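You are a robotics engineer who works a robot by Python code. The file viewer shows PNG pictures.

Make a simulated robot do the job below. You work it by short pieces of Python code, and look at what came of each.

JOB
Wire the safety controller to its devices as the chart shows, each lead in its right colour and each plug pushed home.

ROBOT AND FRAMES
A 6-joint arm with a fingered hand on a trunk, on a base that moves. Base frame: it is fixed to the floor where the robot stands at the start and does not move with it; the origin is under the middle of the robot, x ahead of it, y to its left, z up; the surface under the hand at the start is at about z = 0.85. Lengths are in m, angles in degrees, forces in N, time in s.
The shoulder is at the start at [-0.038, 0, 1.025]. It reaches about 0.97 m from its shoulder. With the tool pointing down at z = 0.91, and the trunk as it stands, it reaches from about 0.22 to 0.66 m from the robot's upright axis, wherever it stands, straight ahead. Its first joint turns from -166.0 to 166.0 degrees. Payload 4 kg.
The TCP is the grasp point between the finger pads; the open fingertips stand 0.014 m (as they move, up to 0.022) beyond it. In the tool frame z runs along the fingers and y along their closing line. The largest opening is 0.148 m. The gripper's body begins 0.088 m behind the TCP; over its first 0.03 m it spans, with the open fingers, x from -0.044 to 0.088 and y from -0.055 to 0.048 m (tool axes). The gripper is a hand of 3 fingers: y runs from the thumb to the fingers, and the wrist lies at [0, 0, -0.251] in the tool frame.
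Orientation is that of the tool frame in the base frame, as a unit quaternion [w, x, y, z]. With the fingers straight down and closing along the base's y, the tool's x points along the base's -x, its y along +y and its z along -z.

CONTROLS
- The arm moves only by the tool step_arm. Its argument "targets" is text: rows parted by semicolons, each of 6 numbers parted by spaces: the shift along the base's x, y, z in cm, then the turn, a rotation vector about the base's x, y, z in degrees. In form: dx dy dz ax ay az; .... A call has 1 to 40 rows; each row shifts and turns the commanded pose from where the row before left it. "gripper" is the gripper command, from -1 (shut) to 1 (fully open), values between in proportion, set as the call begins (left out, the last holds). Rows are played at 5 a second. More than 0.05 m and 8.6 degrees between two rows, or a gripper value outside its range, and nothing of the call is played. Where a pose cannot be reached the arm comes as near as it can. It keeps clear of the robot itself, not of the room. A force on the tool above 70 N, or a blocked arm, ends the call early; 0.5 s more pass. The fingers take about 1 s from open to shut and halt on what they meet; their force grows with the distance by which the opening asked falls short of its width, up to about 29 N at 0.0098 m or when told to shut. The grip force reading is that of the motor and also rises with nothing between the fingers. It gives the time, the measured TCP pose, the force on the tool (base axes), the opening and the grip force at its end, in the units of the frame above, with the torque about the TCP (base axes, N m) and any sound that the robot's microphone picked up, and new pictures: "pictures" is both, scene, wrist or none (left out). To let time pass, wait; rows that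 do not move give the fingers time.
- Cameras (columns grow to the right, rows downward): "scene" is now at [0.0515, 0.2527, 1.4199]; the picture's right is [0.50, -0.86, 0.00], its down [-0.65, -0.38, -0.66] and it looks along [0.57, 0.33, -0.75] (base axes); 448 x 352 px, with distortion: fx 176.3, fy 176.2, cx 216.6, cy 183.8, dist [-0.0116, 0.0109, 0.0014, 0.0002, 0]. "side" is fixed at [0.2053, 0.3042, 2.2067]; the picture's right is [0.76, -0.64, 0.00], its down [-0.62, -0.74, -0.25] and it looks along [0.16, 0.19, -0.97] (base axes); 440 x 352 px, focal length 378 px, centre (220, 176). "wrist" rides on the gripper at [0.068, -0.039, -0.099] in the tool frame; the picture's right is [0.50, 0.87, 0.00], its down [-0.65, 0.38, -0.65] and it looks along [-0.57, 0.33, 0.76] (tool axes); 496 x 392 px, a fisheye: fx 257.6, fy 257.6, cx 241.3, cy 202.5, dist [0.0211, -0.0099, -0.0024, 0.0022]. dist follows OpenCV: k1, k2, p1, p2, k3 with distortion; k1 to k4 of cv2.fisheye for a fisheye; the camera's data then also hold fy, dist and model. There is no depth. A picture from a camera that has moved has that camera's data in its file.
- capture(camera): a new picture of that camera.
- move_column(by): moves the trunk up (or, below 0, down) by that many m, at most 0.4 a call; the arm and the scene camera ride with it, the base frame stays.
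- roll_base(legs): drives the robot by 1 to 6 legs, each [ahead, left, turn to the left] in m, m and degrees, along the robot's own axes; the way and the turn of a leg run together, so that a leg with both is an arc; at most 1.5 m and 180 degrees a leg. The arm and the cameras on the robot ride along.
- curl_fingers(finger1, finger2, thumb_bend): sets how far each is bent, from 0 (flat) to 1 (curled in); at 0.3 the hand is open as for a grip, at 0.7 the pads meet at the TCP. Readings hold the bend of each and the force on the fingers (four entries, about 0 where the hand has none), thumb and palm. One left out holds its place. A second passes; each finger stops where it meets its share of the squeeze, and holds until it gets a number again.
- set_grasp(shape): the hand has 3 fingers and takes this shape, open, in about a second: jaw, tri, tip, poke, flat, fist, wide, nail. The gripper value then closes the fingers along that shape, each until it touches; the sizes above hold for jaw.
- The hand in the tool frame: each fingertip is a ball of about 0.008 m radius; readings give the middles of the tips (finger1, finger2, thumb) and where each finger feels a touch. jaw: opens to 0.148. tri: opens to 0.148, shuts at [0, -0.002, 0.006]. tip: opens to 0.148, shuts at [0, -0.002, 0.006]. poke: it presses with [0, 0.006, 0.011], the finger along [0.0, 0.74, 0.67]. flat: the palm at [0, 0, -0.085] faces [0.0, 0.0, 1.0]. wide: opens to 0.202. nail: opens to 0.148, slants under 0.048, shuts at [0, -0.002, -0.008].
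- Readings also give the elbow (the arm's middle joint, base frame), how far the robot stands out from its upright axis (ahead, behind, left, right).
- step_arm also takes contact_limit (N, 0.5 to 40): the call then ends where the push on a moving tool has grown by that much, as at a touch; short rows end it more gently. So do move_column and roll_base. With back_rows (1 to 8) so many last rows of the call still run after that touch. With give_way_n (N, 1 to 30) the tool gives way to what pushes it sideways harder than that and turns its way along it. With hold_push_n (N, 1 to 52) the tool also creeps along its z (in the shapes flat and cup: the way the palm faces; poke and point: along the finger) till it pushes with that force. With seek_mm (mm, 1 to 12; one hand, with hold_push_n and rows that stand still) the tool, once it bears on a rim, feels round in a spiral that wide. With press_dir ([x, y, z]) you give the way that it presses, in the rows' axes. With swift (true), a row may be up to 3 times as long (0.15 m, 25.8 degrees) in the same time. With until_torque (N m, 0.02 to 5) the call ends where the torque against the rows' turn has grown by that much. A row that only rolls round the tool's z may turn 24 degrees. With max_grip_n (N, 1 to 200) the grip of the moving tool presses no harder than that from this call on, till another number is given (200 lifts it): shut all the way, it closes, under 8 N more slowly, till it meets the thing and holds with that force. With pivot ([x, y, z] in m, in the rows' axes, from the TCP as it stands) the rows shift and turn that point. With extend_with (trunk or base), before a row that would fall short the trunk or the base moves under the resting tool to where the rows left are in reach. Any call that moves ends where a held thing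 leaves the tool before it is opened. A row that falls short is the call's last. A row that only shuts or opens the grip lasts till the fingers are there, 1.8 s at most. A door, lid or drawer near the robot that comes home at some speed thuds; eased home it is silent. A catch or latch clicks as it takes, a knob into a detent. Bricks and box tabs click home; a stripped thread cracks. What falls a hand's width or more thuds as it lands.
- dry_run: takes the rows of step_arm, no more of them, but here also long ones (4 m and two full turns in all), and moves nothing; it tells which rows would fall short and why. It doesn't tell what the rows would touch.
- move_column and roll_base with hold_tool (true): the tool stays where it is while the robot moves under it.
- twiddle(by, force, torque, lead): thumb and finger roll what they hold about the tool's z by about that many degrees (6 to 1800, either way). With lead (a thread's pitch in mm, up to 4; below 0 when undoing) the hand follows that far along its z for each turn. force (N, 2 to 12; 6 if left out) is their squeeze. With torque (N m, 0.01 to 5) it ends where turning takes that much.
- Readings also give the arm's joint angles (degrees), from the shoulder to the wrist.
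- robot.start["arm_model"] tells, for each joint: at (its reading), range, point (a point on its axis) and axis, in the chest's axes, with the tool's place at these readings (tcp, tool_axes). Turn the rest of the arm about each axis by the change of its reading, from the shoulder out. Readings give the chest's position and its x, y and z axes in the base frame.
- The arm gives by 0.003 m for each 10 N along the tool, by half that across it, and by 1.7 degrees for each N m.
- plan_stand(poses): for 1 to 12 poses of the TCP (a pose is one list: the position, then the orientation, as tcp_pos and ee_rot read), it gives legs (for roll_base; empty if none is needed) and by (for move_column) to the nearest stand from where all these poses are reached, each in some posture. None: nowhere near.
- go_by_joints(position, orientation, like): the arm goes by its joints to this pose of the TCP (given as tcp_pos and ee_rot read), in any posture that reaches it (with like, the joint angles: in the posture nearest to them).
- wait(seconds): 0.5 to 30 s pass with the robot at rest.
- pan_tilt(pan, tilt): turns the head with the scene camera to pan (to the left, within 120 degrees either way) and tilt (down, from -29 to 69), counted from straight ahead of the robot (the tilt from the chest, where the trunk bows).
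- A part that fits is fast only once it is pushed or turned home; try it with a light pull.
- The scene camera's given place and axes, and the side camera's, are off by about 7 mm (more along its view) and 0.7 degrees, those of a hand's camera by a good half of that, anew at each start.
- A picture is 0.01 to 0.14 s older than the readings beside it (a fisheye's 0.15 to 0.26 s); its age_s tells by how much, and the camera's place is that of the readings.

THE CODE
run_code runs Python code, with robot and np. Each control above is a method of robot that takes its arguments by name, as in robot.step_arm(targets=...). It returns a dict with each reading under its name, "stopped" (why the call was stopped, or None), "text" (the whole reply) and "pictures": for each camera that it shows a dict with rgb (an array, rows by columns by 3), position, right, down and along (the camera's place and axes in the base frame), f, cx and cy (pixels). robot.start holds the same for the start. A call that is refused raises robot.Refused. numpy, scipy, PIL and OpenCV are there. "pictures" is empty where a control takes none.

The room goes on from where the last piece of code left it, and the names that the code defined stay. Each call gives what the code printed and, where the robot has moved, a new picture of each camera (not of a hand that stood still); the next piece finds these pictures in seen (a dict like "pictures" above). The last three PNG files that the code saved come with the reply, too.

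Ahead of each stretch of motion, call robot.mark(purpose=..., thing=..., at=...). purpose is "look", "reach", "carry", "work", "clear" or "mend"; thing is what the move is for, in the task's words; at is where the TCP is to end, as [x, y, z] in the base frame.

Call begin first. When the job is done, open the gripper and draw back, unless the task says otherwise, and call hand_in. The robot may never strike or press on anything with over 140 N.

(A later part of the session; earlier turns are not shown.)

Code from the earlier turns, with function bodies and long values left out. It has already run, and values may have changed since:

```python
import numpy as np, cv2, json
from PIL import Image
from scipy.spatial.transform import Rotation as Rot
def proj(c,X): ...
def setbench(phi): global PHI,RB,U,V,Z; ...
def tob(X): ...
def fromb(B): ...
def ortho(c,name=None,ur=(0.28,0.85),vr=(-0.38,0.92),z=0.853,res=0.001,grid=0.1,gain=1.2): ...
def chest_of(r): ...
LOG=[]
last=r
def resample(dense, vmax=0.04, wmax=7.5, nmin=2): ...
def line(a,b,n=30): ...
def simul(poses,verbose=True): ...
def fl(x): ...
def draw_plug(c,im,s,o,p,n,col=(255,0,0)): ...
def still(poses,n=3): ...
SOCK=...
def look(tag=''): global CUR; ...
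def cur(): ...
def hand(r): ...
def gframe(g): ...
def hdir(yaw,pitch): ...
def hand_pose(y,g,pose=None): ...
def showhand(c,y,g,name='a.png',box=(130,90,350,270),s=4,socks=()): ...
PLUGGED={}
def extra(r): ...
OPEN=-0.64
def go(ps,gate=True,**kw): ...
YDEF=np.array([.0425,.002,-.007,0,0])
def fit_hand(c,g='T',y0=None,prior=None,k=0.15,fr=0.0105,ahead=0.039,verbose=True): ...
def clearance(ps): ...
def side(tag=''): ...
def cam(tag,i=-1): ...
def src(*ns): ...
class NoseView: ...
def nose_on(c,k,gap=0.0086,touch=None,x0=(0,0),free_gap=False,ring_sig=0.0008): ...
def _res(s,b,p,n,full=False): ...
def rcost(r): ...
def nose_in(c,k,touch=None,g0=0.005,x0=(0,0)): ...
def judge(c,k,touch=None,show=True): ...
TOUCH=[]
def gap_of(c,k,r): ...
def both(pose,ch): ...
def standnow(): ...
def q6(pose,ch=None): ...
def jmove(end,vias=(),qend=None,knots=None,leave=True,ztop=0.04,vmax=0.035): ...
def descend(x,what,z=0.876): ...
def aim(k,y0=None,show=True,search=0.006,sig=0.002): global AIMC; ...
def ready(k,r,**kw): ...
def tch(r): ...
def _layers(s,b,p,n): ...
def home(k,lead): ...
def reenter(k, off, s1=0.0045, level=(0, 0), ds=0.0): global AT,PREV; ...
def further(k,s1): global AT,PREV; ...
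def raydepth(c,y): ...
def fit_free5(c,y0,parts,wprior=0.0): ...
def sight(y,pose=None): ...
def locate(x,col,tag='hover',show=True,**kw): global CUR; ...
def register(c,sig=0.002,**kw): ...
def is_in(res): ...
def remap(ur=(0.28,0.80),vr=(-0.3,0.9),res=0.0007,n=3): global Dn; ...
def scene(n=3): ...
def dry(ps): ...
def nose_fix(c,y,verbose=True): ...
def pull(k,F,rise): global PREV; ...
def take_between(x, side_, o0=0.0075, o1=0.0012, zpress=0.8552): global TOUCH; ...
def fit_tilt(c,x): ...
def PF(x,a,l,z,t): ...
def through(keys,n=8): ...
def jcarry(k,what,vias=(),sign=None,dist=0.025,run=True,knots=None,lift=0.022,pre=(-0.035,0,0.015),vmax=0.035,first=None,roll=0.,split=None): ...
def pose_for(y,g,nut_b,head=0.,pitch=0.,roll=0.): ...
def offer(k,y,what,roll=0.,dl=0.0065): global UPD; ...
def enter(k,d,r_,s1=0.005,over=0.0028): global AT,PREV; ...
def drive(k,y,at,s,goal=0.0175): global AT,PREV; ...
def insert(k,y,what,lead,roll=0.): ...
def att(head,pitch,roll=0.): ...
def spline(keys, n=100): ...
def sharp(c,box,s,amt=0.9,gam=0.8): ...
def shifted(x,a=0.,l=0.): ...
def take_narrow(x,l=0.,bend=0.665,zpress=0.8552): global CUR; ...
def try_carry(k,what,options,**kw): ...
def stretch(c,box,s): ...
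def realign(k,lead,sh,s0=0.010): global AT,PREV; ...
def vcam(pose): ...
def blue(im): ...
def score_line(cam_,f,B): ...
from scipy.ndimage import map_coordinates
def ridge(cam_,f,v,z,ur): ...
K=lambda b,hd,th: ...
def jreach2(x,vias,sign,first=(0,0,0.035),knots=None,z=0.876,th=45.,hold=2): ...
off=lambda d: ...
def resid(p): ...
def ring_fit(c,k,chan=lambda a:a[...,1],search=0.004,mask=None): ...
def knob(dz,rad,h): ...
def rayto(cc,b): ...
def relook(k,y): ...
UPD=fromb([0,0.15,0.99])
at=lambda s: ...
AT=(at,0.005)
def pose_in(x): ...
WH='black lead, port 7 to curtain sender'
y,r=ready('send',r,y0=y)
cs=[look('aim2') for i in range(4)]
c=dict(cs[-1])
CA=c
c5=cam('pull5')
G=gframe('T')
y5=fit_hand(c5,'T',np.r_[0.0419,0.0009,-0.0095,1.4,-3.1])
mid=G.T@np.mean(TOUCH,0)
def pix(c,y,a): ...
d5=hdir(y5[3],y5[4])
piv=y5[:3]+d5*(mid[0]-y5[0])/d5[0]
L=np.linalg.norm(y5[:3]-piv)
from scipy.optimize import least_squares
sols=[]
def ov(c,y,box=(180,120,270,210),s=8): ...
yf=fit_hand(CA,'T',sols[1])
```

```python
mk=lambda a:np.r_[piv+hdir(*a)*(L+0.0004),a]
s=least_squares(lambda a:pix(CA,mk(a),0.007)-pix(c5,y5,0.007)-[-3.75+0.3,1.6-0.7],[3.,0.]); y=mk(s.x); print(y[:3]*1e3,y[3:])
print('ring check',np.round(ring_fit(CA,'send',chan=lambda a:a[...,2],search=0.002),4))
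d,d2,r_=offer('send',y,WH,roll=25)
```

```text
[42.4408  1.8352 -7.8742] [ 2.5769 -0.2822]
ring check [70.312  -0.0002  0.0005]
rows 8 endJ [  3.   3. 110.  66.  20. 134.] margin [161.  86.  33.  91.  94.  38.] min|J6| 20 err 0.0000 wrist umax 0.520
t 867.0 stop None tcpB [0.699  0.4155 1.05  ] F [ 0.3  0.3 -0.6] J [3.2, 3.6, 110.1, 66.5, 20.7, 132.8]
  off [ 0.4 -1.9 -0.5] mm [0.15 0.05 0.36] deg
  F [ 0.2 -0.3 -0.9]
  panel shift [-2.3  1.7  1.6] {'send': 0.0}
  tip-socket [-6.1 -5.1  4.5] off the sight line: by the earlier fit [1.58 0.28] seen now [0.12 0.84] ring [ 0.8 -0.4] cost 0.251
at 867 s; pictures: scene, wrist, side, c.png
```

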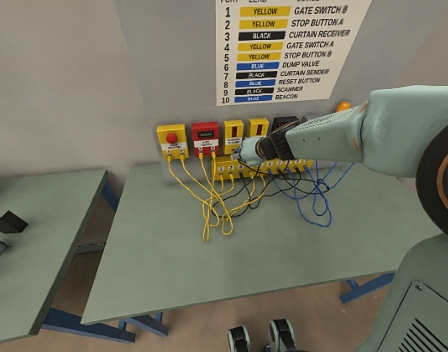

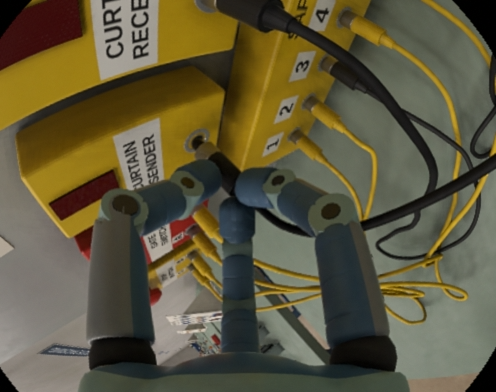

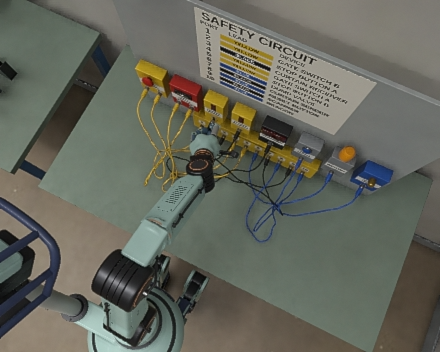

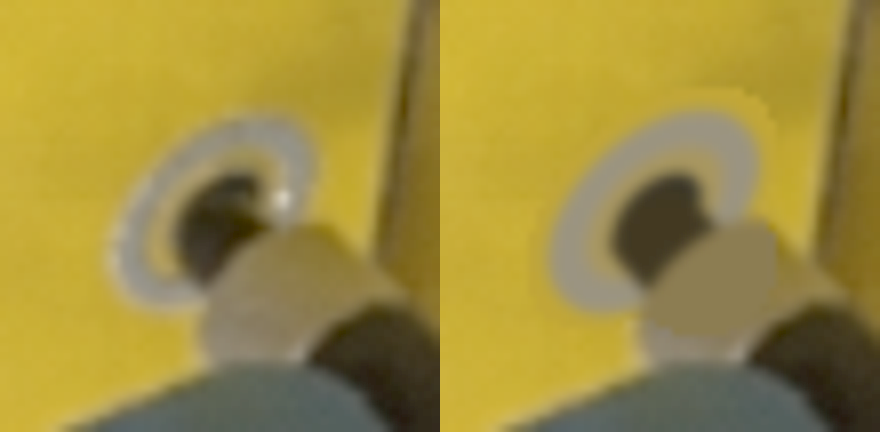

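```python
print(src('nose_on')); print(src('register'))
cs=[look('offer2') for i in range(5)]; c=dict(cs[-1]); c['rgb']=np.mean([k['rgb'] for k in cs],0).round().astype(np.uint8); CO=c
b=ring_fit(c,'send',chan=lambda a:a[...,2],search=0.002); print(np.round(b,4))
xa,_,nv,pa=nose_on(c,'send',gap=0.0086-d[0],x0=d[1:],touch=tch(last)); print(xa*1e3, d*1e3, d2*1e3, r_)
box=(172,115,232,175); s=14
im=sharp(c,box,s,gam=0.5).copy(); im2=im.copy(); draw_plug(c,im2,s,box[:2],*hand_pose(y,'T',(c['tcp'],c['R'])))
an=np.linspace(0,6.283,40)
for rad in(0.0038,0.0072,0.0103):
    for p in proj(c,fromb(SOCK['send']+[0,xa[0],xa[1]]+rad*np.c_[0*an,np.cos(an),np.sin(an)])): cv2.circle(im2,(int((p[0]-box[0]+.5)*s),int((p[1]-box[1]+.5)*s)),1,(0,255,0),-1)
Image.fromarray(np.hstack([im,im2])).save('b.png')
```

```text
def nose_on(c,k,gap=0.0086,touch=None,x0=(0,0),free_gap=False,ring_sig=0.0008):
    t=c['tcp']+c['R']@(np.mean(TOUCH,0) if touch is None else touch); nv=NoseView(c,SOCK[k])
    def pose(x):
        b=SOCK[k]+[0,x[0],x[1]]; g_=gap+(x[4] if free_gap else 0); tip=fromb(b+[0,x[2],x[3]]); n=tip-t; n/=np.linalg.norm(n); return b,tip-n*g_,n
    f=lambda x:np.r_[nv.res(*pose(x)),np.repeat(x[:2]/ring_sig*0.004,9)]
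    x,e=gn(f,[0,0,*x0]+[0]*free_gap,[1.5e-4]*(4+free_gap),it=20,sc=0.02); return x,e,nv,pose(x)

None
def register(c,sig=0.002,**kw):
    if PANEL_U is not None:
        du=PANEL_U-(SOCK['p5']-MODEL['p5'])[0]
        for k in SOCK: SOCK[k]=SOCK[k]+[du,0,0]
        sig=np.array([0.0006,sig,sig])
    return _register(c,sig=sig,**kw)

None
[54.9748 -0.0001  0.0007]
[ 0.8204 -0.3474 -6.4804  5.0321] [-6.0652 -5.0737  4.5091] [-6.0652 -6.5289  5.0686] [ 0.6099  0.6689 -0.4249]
at 867 s; pictures: b.png
```

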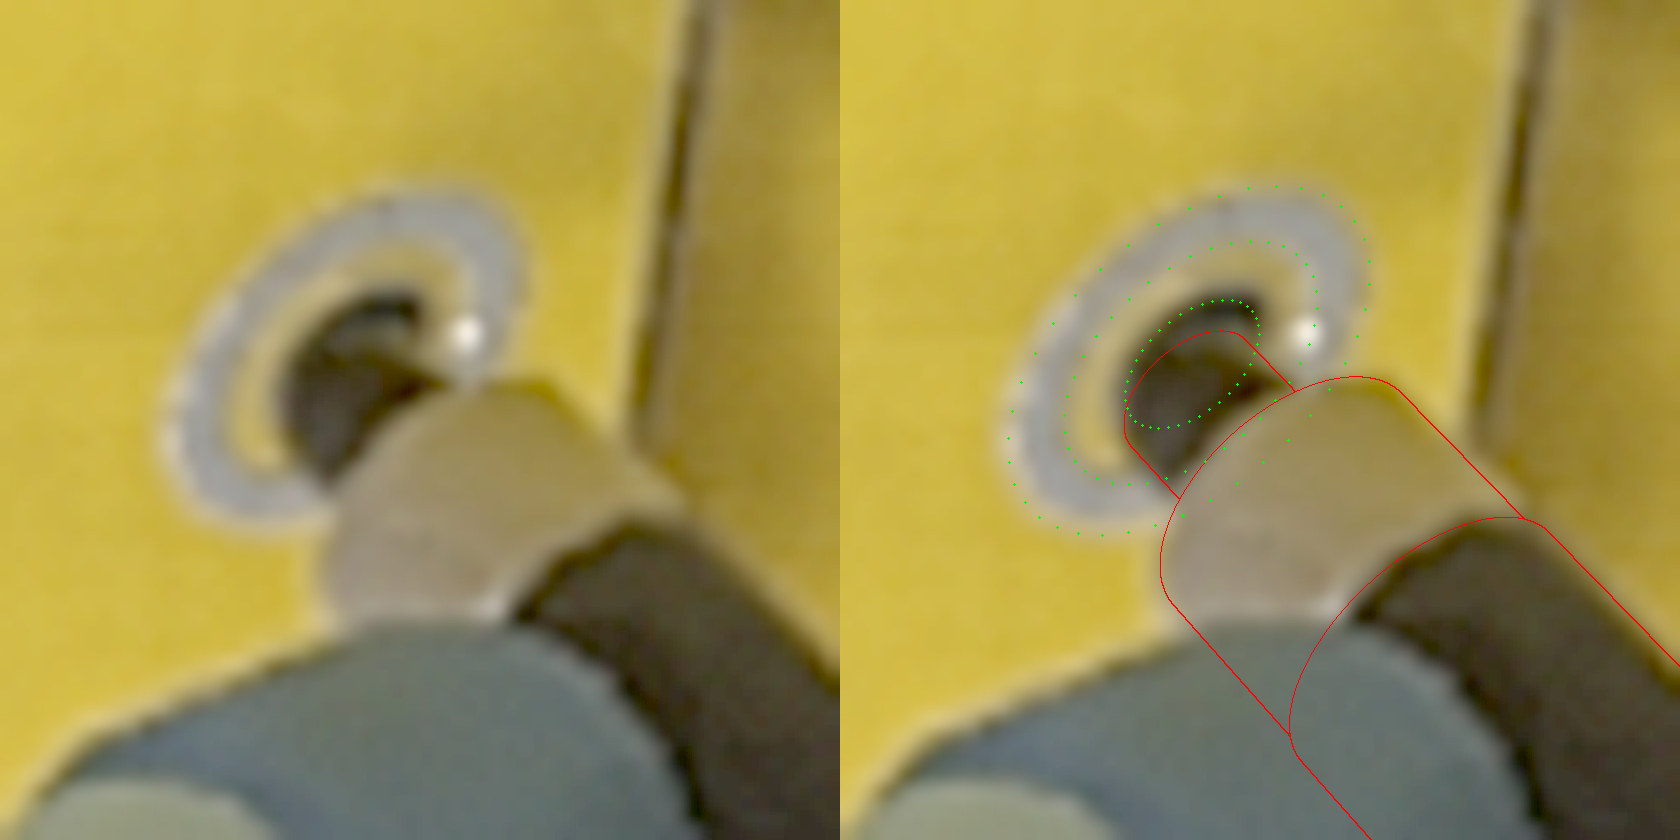

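```python
res=enter('send',d+np.array([0,-0.0004,0.0002]),r_); print(is_in(res),res)
```

```text
t 869.3 stop None tcpB [0.7074 0.421  1.0452] F [-6.9 -0.  -0.1] J [2.6, 5.3, 108.7, 66.4, 20.2, 133.1]
  off [-0.1 -0.8 -1.9] mm [0.08 0.07 0.25] deg
  force [-6.6  0.4 -0.1] [8.7, 11.5]
  on rim: ring [ 1.  -0.1] nose off [-2.08  0.09] cost 0.535 | in hole: gap 5.4 cost 0.409
True (array([-0.0021,  0.0001]), np.float64(0.005421796533153331), 0.5349889518163509, 0.40900158810872667, np.float64(6.595805525232301))
at 869 s; pictures: scene, wrist, side, a.png
```

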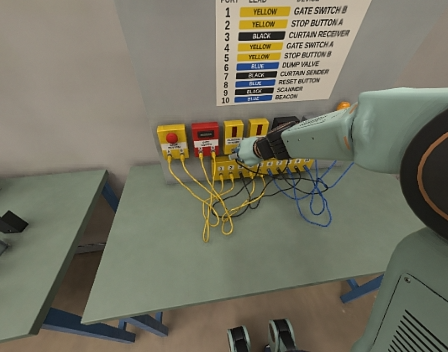

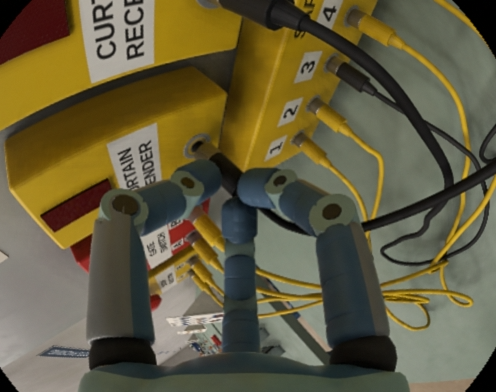

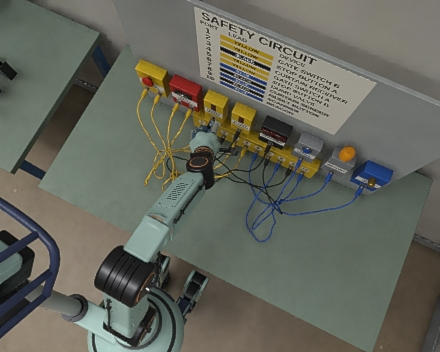

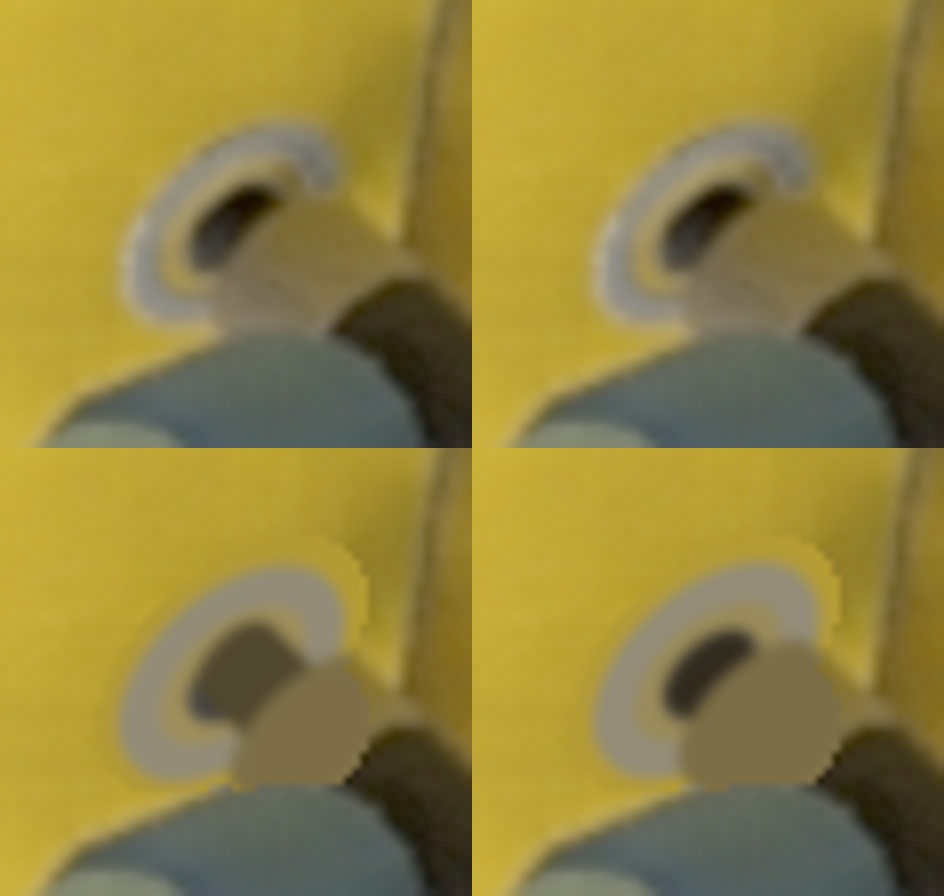

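```python
c=cam('entry'); t=tob(c['tcp']+c['R']@tch(last))-SOCK['send']; print('touch-socket',(t*1e3).round(1))
if np.hypot(t[1],t[2])<0.0045: ok=home('send','kC'); print(ok)
```

```text
touch-socket [-42.    1.1  -3. ]
t 870.8 stop None tcpB [0.7143 0.4198 1.0492] F [-15.6  -1.    0.4] J [2.8, 6.3, 106.3, 62.7, 21.2, 136.9]
  off [-5.8 -0.8 -0.7] mm [0.15 0.26 0.21] deg
  push 15.6 N snap [11.9, 13.4, 0.0, 0.0, 0.0, 0.0]
  TROUBLE None
  NOT HOME
False
at 871 s; pictures: scene, wrist, side
```

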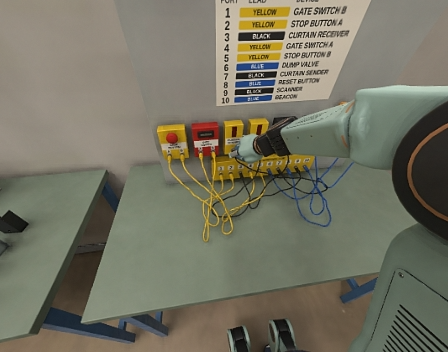

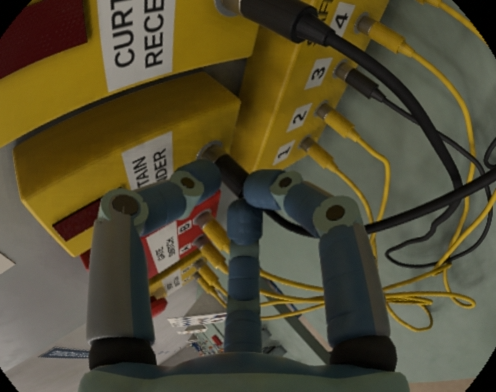

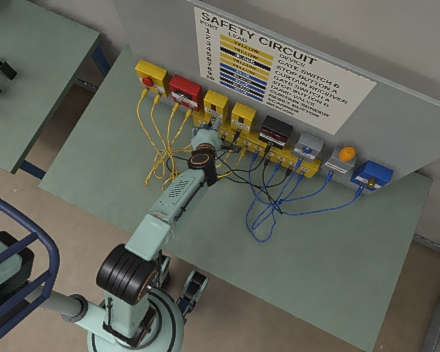

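```python
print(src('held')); hand(last)
c=look('snapped'); Image.fromarray(sharp(c,(175,115,300,230),8,gam=0.6)).save('b.png')
```

```text
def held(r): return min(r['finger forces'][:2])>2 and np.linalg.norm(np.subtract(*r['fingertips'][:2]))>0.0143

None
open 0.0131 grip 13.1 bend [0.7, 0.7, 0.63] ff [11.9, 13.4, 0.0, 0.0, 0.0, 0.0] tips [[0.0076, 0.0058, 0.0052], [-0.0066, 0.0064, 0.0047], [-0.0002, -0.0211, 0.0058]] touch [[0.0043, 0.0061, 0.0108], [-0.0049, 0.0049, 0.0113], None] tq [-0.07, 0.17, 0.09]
at 871 s; pictures: b.png
```

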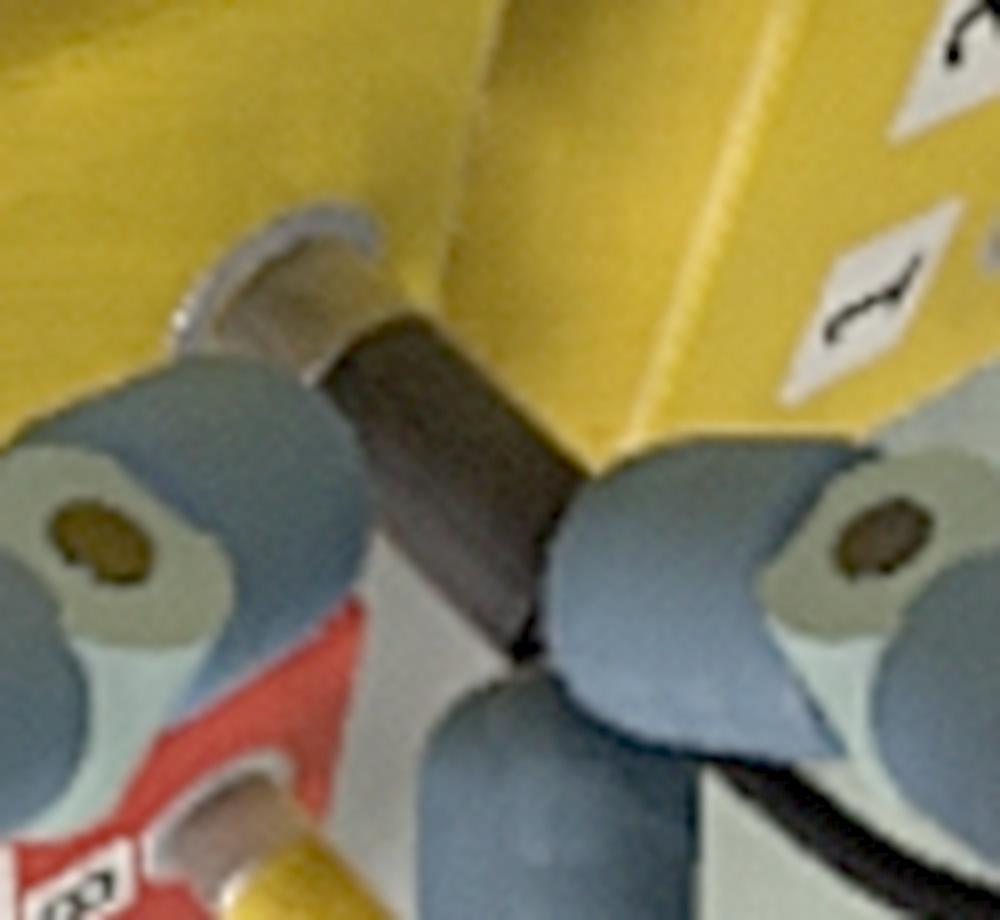

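```python
at,s=AT
ok=pull('send',15.6,(at(s)[0]-at(0)[0])@UPD); print(ok); hand(last)
if ok: PLUGGED['send']='kC'
print(PLUGGED)
```

```text
t 871.9 stop None tcpB [0.7097 0.4215 1.0453] F [ 3.5 -0.4 -0.4] J [2.5, 5.5, 108.4, 66.4, 19.9, 133.3]
  off [ 2.9 -0.7 -0.9] mm [ 0.02  0.02 -0.14] deg
  pull 3.2 N None
True
open 0.0075 grip 7.5 bend [0.71, 0.71, 0.63] ff [7.3, 7.1, 0.0, 0.0, 0.1, 0.0] tips [[0.0086, 0.0, 0.0028], [-0.0067, 0.0007, 0.0021], [-0.0002, -0.0211, 0.0058]] touch [[0.0035, 0.0018, 0.0087], [-0.0027, 0.0014, 0.0085], None] tq [0.01, 0.02, 0.0]
{'p4': 'yC', 'p5': 'yD', 'p1': 'yB', 'p6': 'bC', 'p7': 'kC', 'p3': 'kA', 'p2': 'yA', 'recv': 'kA', 'p9': 'kB', 'p10': 'bB', 'beacon': 'bB', 'stopA': 'yA', 'gateB': 'yB', 'p8': 'bA', 'reset': 'bA', 'scan': 'kB', 'stopB': 'yD', 'gateA': 'yC', 'dump': 'bC', 'send': 'kC'}
at 872 s; pictures: scene, wrist, side, a.png
```

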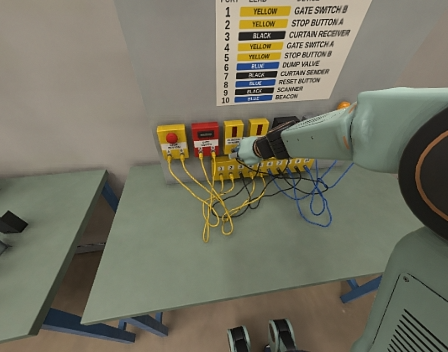

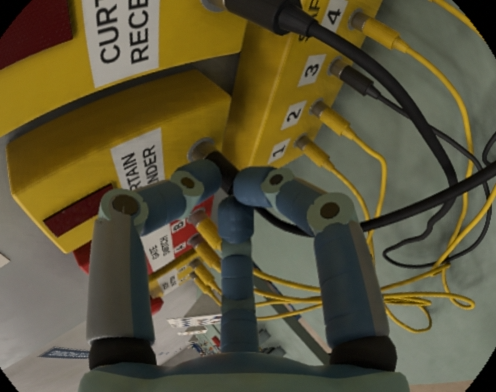

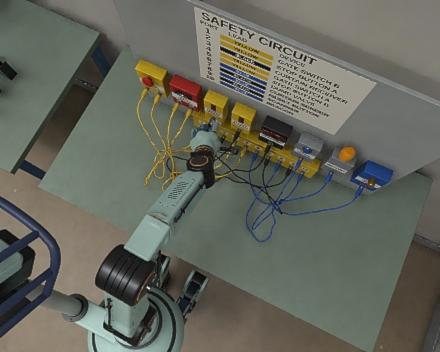

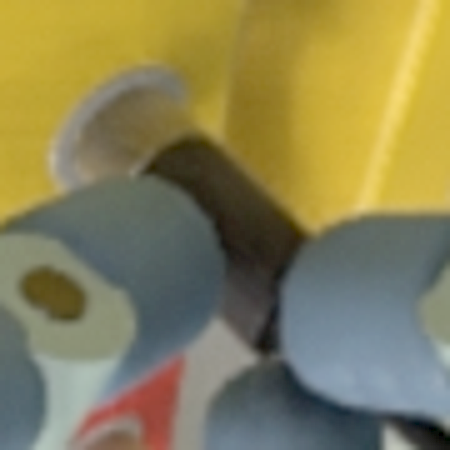

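```python
p,R=cur(); b=tob(p)
s1=(p-U*0.014+Z*0.024+UPD*0.004,R)
Re=Rot.from_rotvec(Z*np.radians(8)).as_matrix()@R
dn=line((p,R),s1,8)+spline([(tob(s1[0]),R),(b+[-0.06,-0.015,0.055],R),([0.58,0.31,1.11],Re),([0.53,0.20,1.11],Re)])[1:]
ps=[(p,R)]+still(resample(dn,vmax=0.03,wmax=6),3); clearance(ps); Q,mg,e=simul(ps); dry(ps); print(Q[::2].round()); print([tob(a).round(3).tolist() for a,_ in ps])
```

```text
clearance palm, wrist, camera, thumb [0.063 0.164 0.06  0.016] lowest tcp 1.046
rows 17 endJ [ 49.  -4. 114.  64.  67. 108.] margin [115.  74.  29.  98.  48.  28.] min|J6| 20 err 0.0000 wrist umax 0.531
  DRY: every row is in reach
[[  2.   5. 108.  66.  20. 134.]
 [  3.   0. 110.  57.  22. 143.]
 [  7.  -7. 115.  57.  27. 142.]
 [ 17. -10. 117.  62.  38. 129.]
 [ 29. -10. 117.  64.  51. 119.]
 [ 38.  -8. 117.  65.  59. 113.]
 [ 47.  -5. 115.  64.  66. 109.]
 [ 49.  -4. 114.  64.  67. 108.]
 [ 49.  -4. 114.  64.  67. 108.]]
[[0.709, 0.421, 1.046], [0.704, 0.42, 1.057], [0.688, 0.419, 1.079], [0.666, 0.413, 1.094], [0.642, 0.402, 1.102], [0.623, 0.382, 1.106], [0.608, 0.36, 1.108], [0.594, 0.336, 1.109], [0.581, 0.312, 1.11], [0.568, 0.287, 1.11], [0.555, 0.263, 1.11], [0.544, 0.237, 1.11], [0.534, 0.212, 1.11], [0.53, 0.2, 1.11], [0.53, 0.2, 1.11], [0.53, 0.2, 1.11], [0.53, 0.2, 1.11]]
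at 872 s; pictures: scene, wrist, side
```

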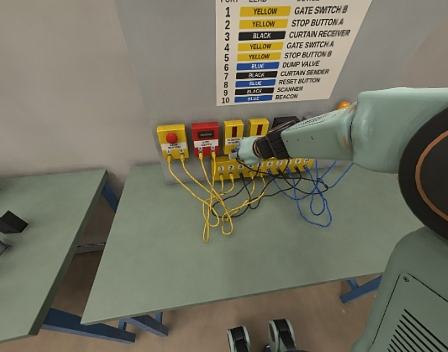

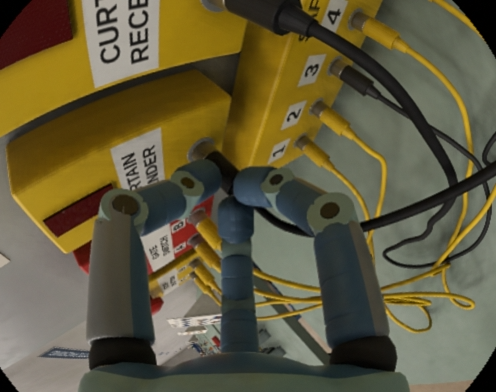

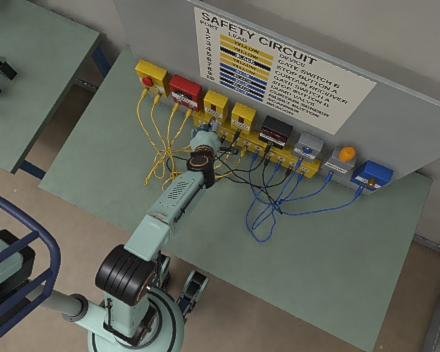

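```python
c0=look('x')
def camat(p,R):
    k=dict(c0); T=R@c0['R'].T; k['position']=p+T@(np.array(c0['position'])-c0['tcp'])
    for n in('right','down','along'): k[n]=T@np.array(c0[n])
    return k
for bb,hd,rl in(([0.55,0.12,1.09],0,0),([0.55,0.12,1.09],-15,-5),([0.56,0.15,1.09],-25,0),([0.54,0.2,1.1],-25,0)):
    Rn=pose_for(YDEF,'T',[0,0,0],head=hd,roll=rl)[1]; k=camat(fromb(bb),Rn)
    print(bb,hd,rl,both((fromb(bb),Rn),chest_of(last)),{n:proj(k,fromb(SOCK[n]))[0].round().astype(int).tolist() for n in('p1','p6','p7','p8','p10','send','scan','reset','beacon','dump')})
```

```text
[0.55, 0.12, 1.09] 0 0 [46, -4, 115, 61, 43, 96] | [-119, -43, -84]  {'p1': [149, 226], 'p6': [188, 145], 'p7': [200, 123], 'p8': [213, 99], 'p10': [243, 48], 'send': [99, 227], 'scan': [125, 129], 'reset': [157, 47], 'beacon': [203, -40], 'dump': [259, -113]}
[0.55, 0.12, 1.09] -15 -5 [37, -10, 119, 47, 23, 121] | [-133, -23, -59]  {'p1': [152, 281], 'p6': [179, 191], 'p7': [187, 167], 'p8': [196, 142], 'p10': [217, 87], 'send': [101, 285], 'scan': [115, 179], 'reset': [136, 93], 'beacon': [168, 7], 'dump': [207, -67]}
[0.56, 0.15, 1.09] -25 0 [29, -11, 120, 21, 17, 160] | [-159, -17, -20]  {'p1': [188, 294], 'p6': [201, 194], 'p7': [206, 168], 'p8': [210, 140], 'p10': [222, 82], 'send': [135, 304], 'scan': [134, 186], 'reset': [142, 95], 'beacon': [160, 6], 'dump': [182, -67]}
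[0.54, 0.2, 1.1] -25 0 [22, -18, 125, 1, 18, -176] | [-179, -18, 4]  {'p1': [187, 269], 'p6': [202, 160], 'p7': [207, 133], 'p8': [212, 105], 'p10': [223, 50], 'send': [132, 272], 'scan': [135, 142], 'reset': [148, 53], 'beacon': [167, -24], 'dump': [188, -86]}
at 872 s; pictures: none, as the robot has not moved
```

```python
p,R=cur(); b=tob(p)
s1=(p-U*0.014+Z*0.024+UPD*0.004,R)
Re=pose_for(YDEF,'T',[0,0,0],head=0,roll=0)[1]; Rm=line((p,R),(p,Re),5)[2][1]
dn=line((p,R),s1,8)+spline([(tob(s1[0]),R),(b+[-0.06,-0.02,0.055],R),([0.59,0.29,1.105],Rm),([0.55,0.14,1.10],Re)])[1:]
ps=[(p,R)]+still(resample(dn,vmax=0.032,wmax=6),2); clearance(ps); Q,mg,e=simul(ps); assert dry(ps) and Q[:,1].min()>-13
robot.mark(purpose="clear",thing=WH,at=fl(ps[-1][0]))
r=go(ps[:6],gripper=OPEN); print(r.get('heard'),r['finger forces'])
if not r['stopped'] and max(r['finger forces'])<0.6:
    r=go(ps[6:],gripper=1.0); print(r.get('heard'),r['finger forces'],r['opening'])
```

```text
clearance palm, wrist, camera, thumb [0.063 0.164 0.06  0.016] lowest tcp 1.046
rows 16 endJ [ 44.  -7. 116.  59.  42. 100.] margin [120.  71.  28.  98.  73.  28.] min|J6| 20 err 0.0000 wrist umax 0.531
  DRY: every row is in reach
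rows 6 endJ [ 12. -10. 117.  54.  28. 138.] margin [152.  74.  30.  98.  87.  28.] min|J6| 20 err 0.0000 wrist umax 0.531
t 873.6 stop None tcpB [0.6196 0.3616 1.1024] F [-0.8 -0.3  0. ] J [11.8, -10.2, 117.4, 53.5, 28.6, 138.5]
  off [ 0.3  0.4 -1.3] mm [ 0.25  0.28 -0.09] deg
None [0.0, 0.0, 0.1, 0.0, 0.0, 0.0]
rows 10 endJ [ 44.  -7. 116.  59.  42. 100.] margin [120.  72.  28. 105.  73.  38.] min|J6| 31 err 0.0000 wrist umax 0.429
t 875.6 stop None tcpB [0.5493 0.1402 1.1004] F [-0.2  0.3  0.2] J [44.3, -7.3, 115.8, 59.2, 42.4, 99.5]
  off [-0.7  0.2  0.4] mm [-0.29 -0.16  0.14] deg
None [0.0, 0.0, 0.0, 0.0, 0.0, 0.0] 0.1473
at 876 s; pictures: scene, wrist, side
```

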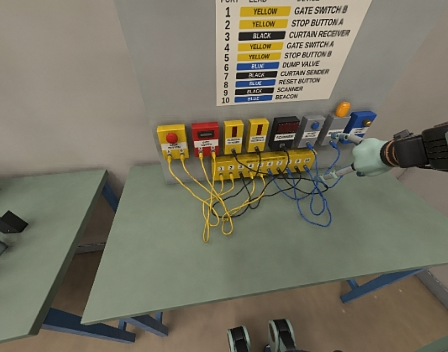

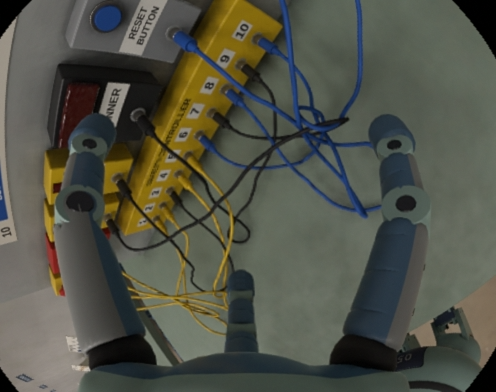

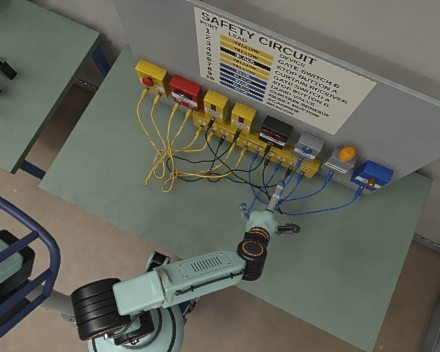

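```python
cs=[look('final') for i in range(6)]; CF=dict(cs[-1]); CF['rgb']=np.mean([k['rgb'] for k in cs],0).round().astype(np.uint8)
Image.fromarray(np.rot90(sharp(CF,(90,5,370,275),5,gam=0.7),-1).copy()).save('b.png')
ss=[side() for i in range(10)]; DF=dict(ss[-1]); DF['rgb']=np.mean([s_['rgb'] for s_ in ss],0).round().astype(np.uint8)
top=ortho(DF,None,ur=(0.66,0.80),vr=(-0.16,0.74),z=1.037,res=0.0006,gain=1.35,grid=0)
bot=ortho(DF,None,ur=(0.44,0.80),vr=(-0.16,0.74),z=0.914,res=0.0006,gain=1.35,grid=0)
for im in(top,bot): cv2.line(im,(0,int((0.80-SOCK['p5'][0])/0.0006)),(25,int((0.80-SOCK['p5'][0])/0.0006)),(255,0,0),1)
Image.fromarray(np.vstack([top,bot])).save('a.png')
S=scene(8); Image.fromarray(sharp(S,(150,95,385,250),6,gam=0.75)).save('s.png')
```

```text
at 876 s; pictures: b.png, a.png, s.png
```

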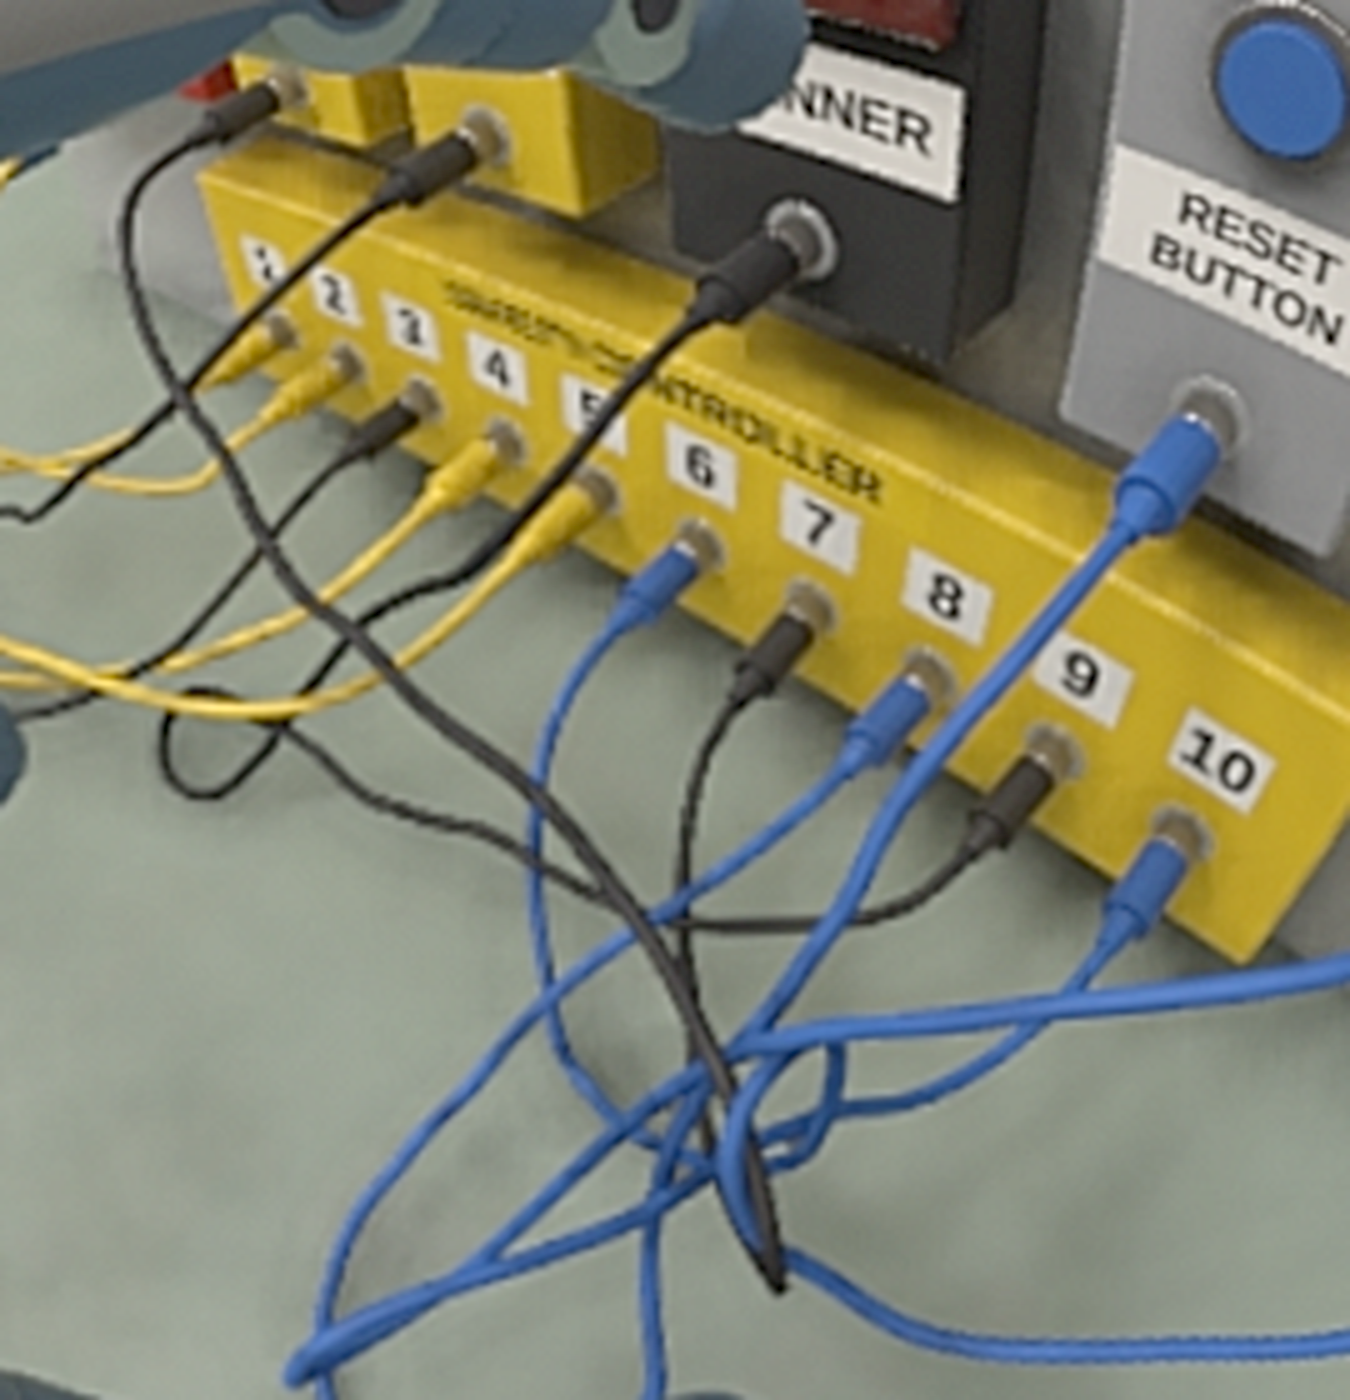

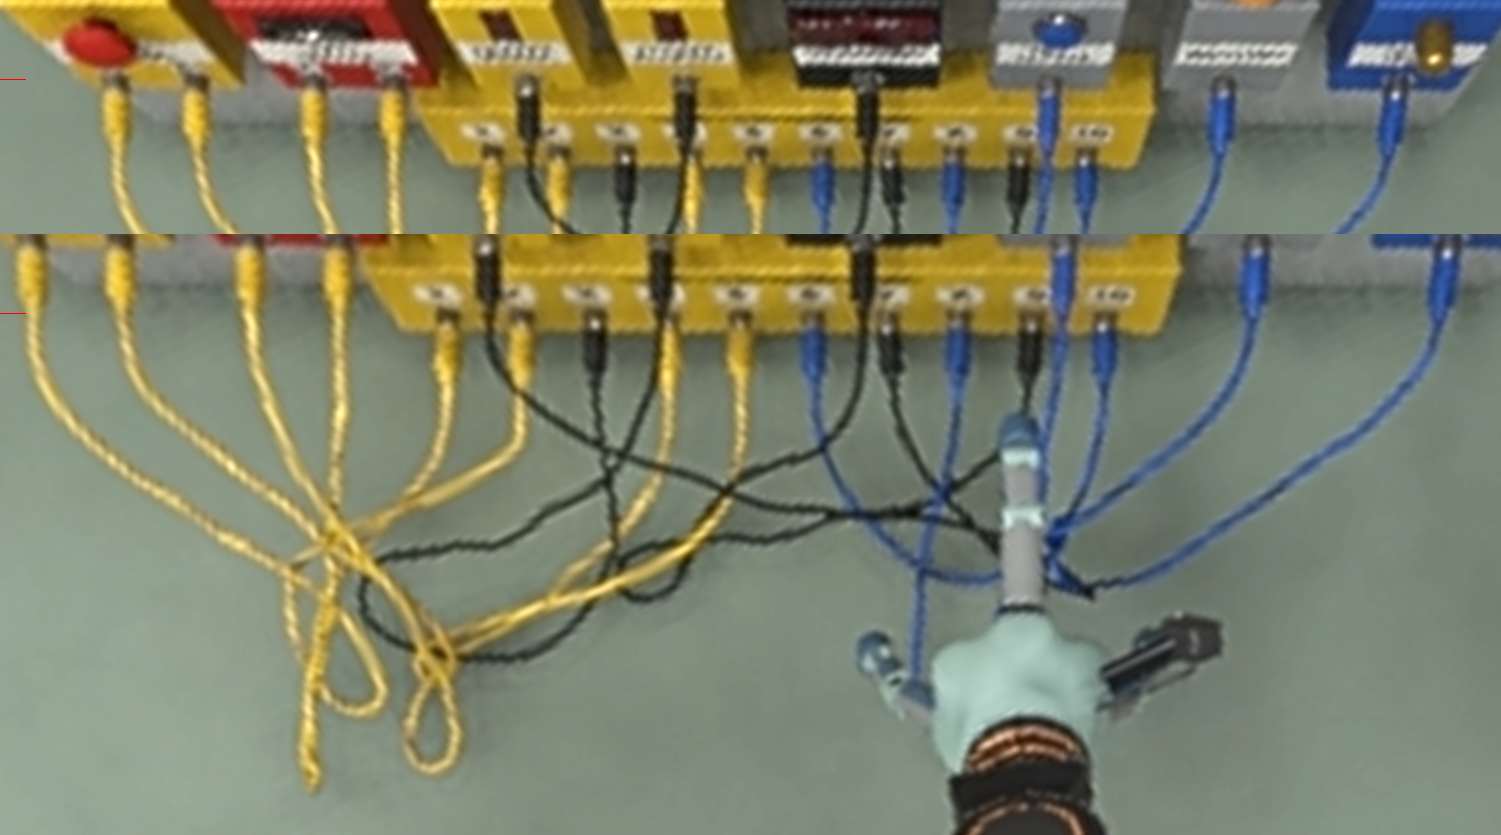

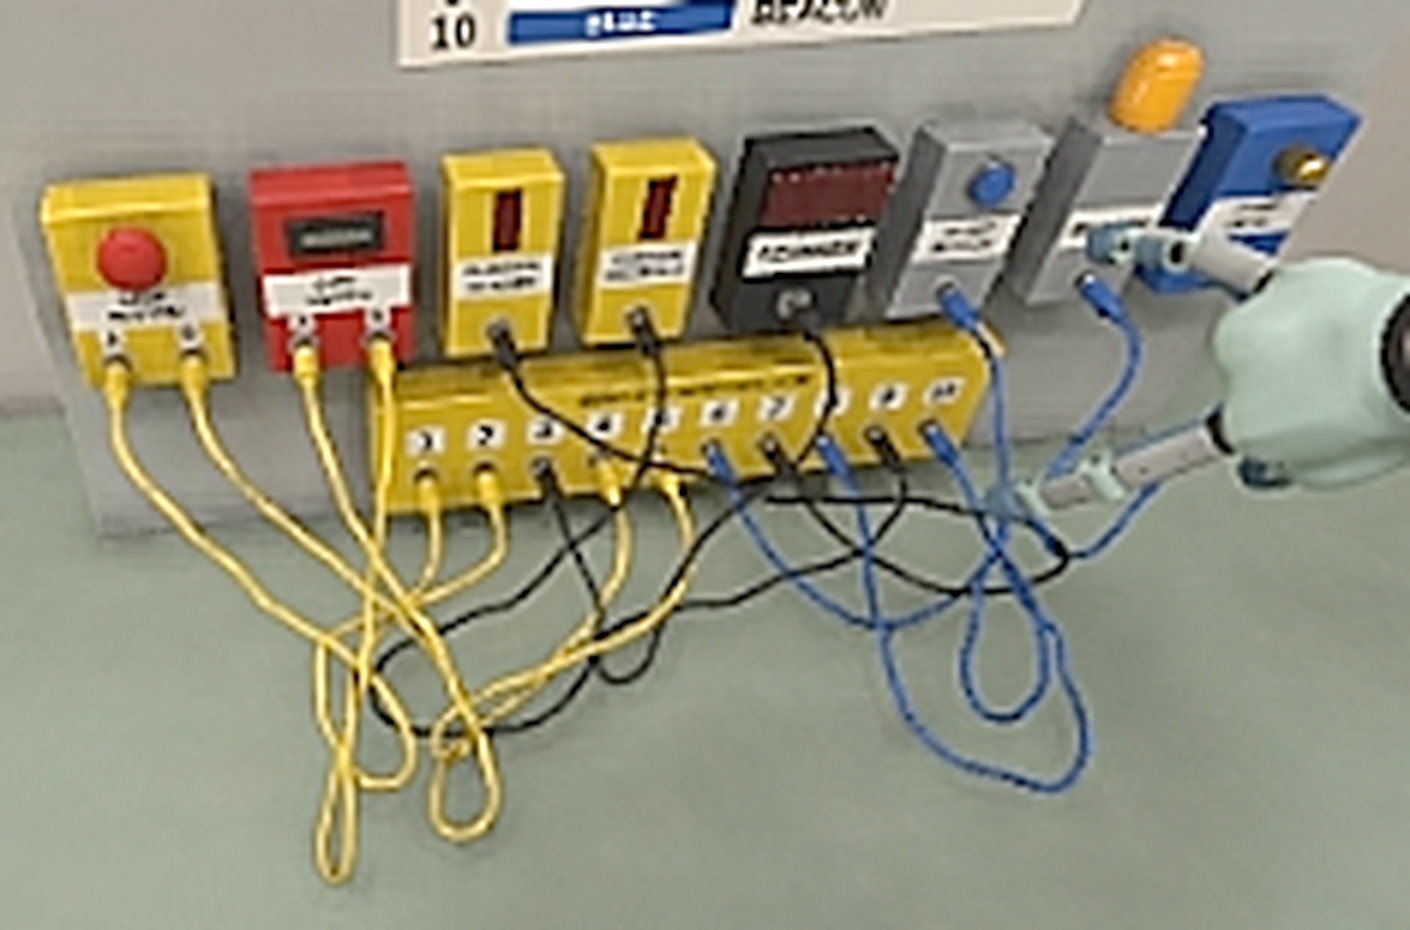

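```python
sides=[k for k in LOG if k['name']=='side']
def prof(c,n):
    us=np.arange(0.66,0.77,0.001); out=[]
    for dv in np.arange(-0.008,0.0081,0.002):
        uv=proj(c,fromb(np.c_[us,np.full(len(us),SOCK[n][1]+dv),np.full(len(us),SOCK[n][2])])); f=c['rgb'].astype(float); f=f[...,2]-f[...,0]
        out.append(map_coordinates(f,[uv[:,1],uv[:,0]],order=1))
    return us,np.maximum(np.array(out)-15,0).sum(0)
for n in('reset','beacon','dump'):
    us,pf=prof(DF,n); m=pf[(us>0.715)&(us<0.735)].mean(); i=np.where((pf>m/2)&(us<0.748))[0]; print(n,'sleeve front edge to face, mm: %.1f'%((SOCK[n][0]-us[i.max()])*1e3))
Image.fromarray(np.hstack([sharp(cam('pull4'),(235,0,496,330),3,gam=0.9),sharp(cam('pull3'),(210,0,496,330),3,gam=0.9)])).save('b.png')
Image.fromarray(np.hstack([sharp(cam('pull5'),(255,0,496,392),3,gam=0.9),sharp(cam('aim2'),(235,0,496,392),3,gam=0.9)])).save('a.png')
```

```text
reset sleeve front edge to face, mm: 12.4
beacon sleeve front edge to face, mm: 12.0
dump sleeve front edge to face, mm: 12.6
at 876 s; pictures: b.png, a.png
```

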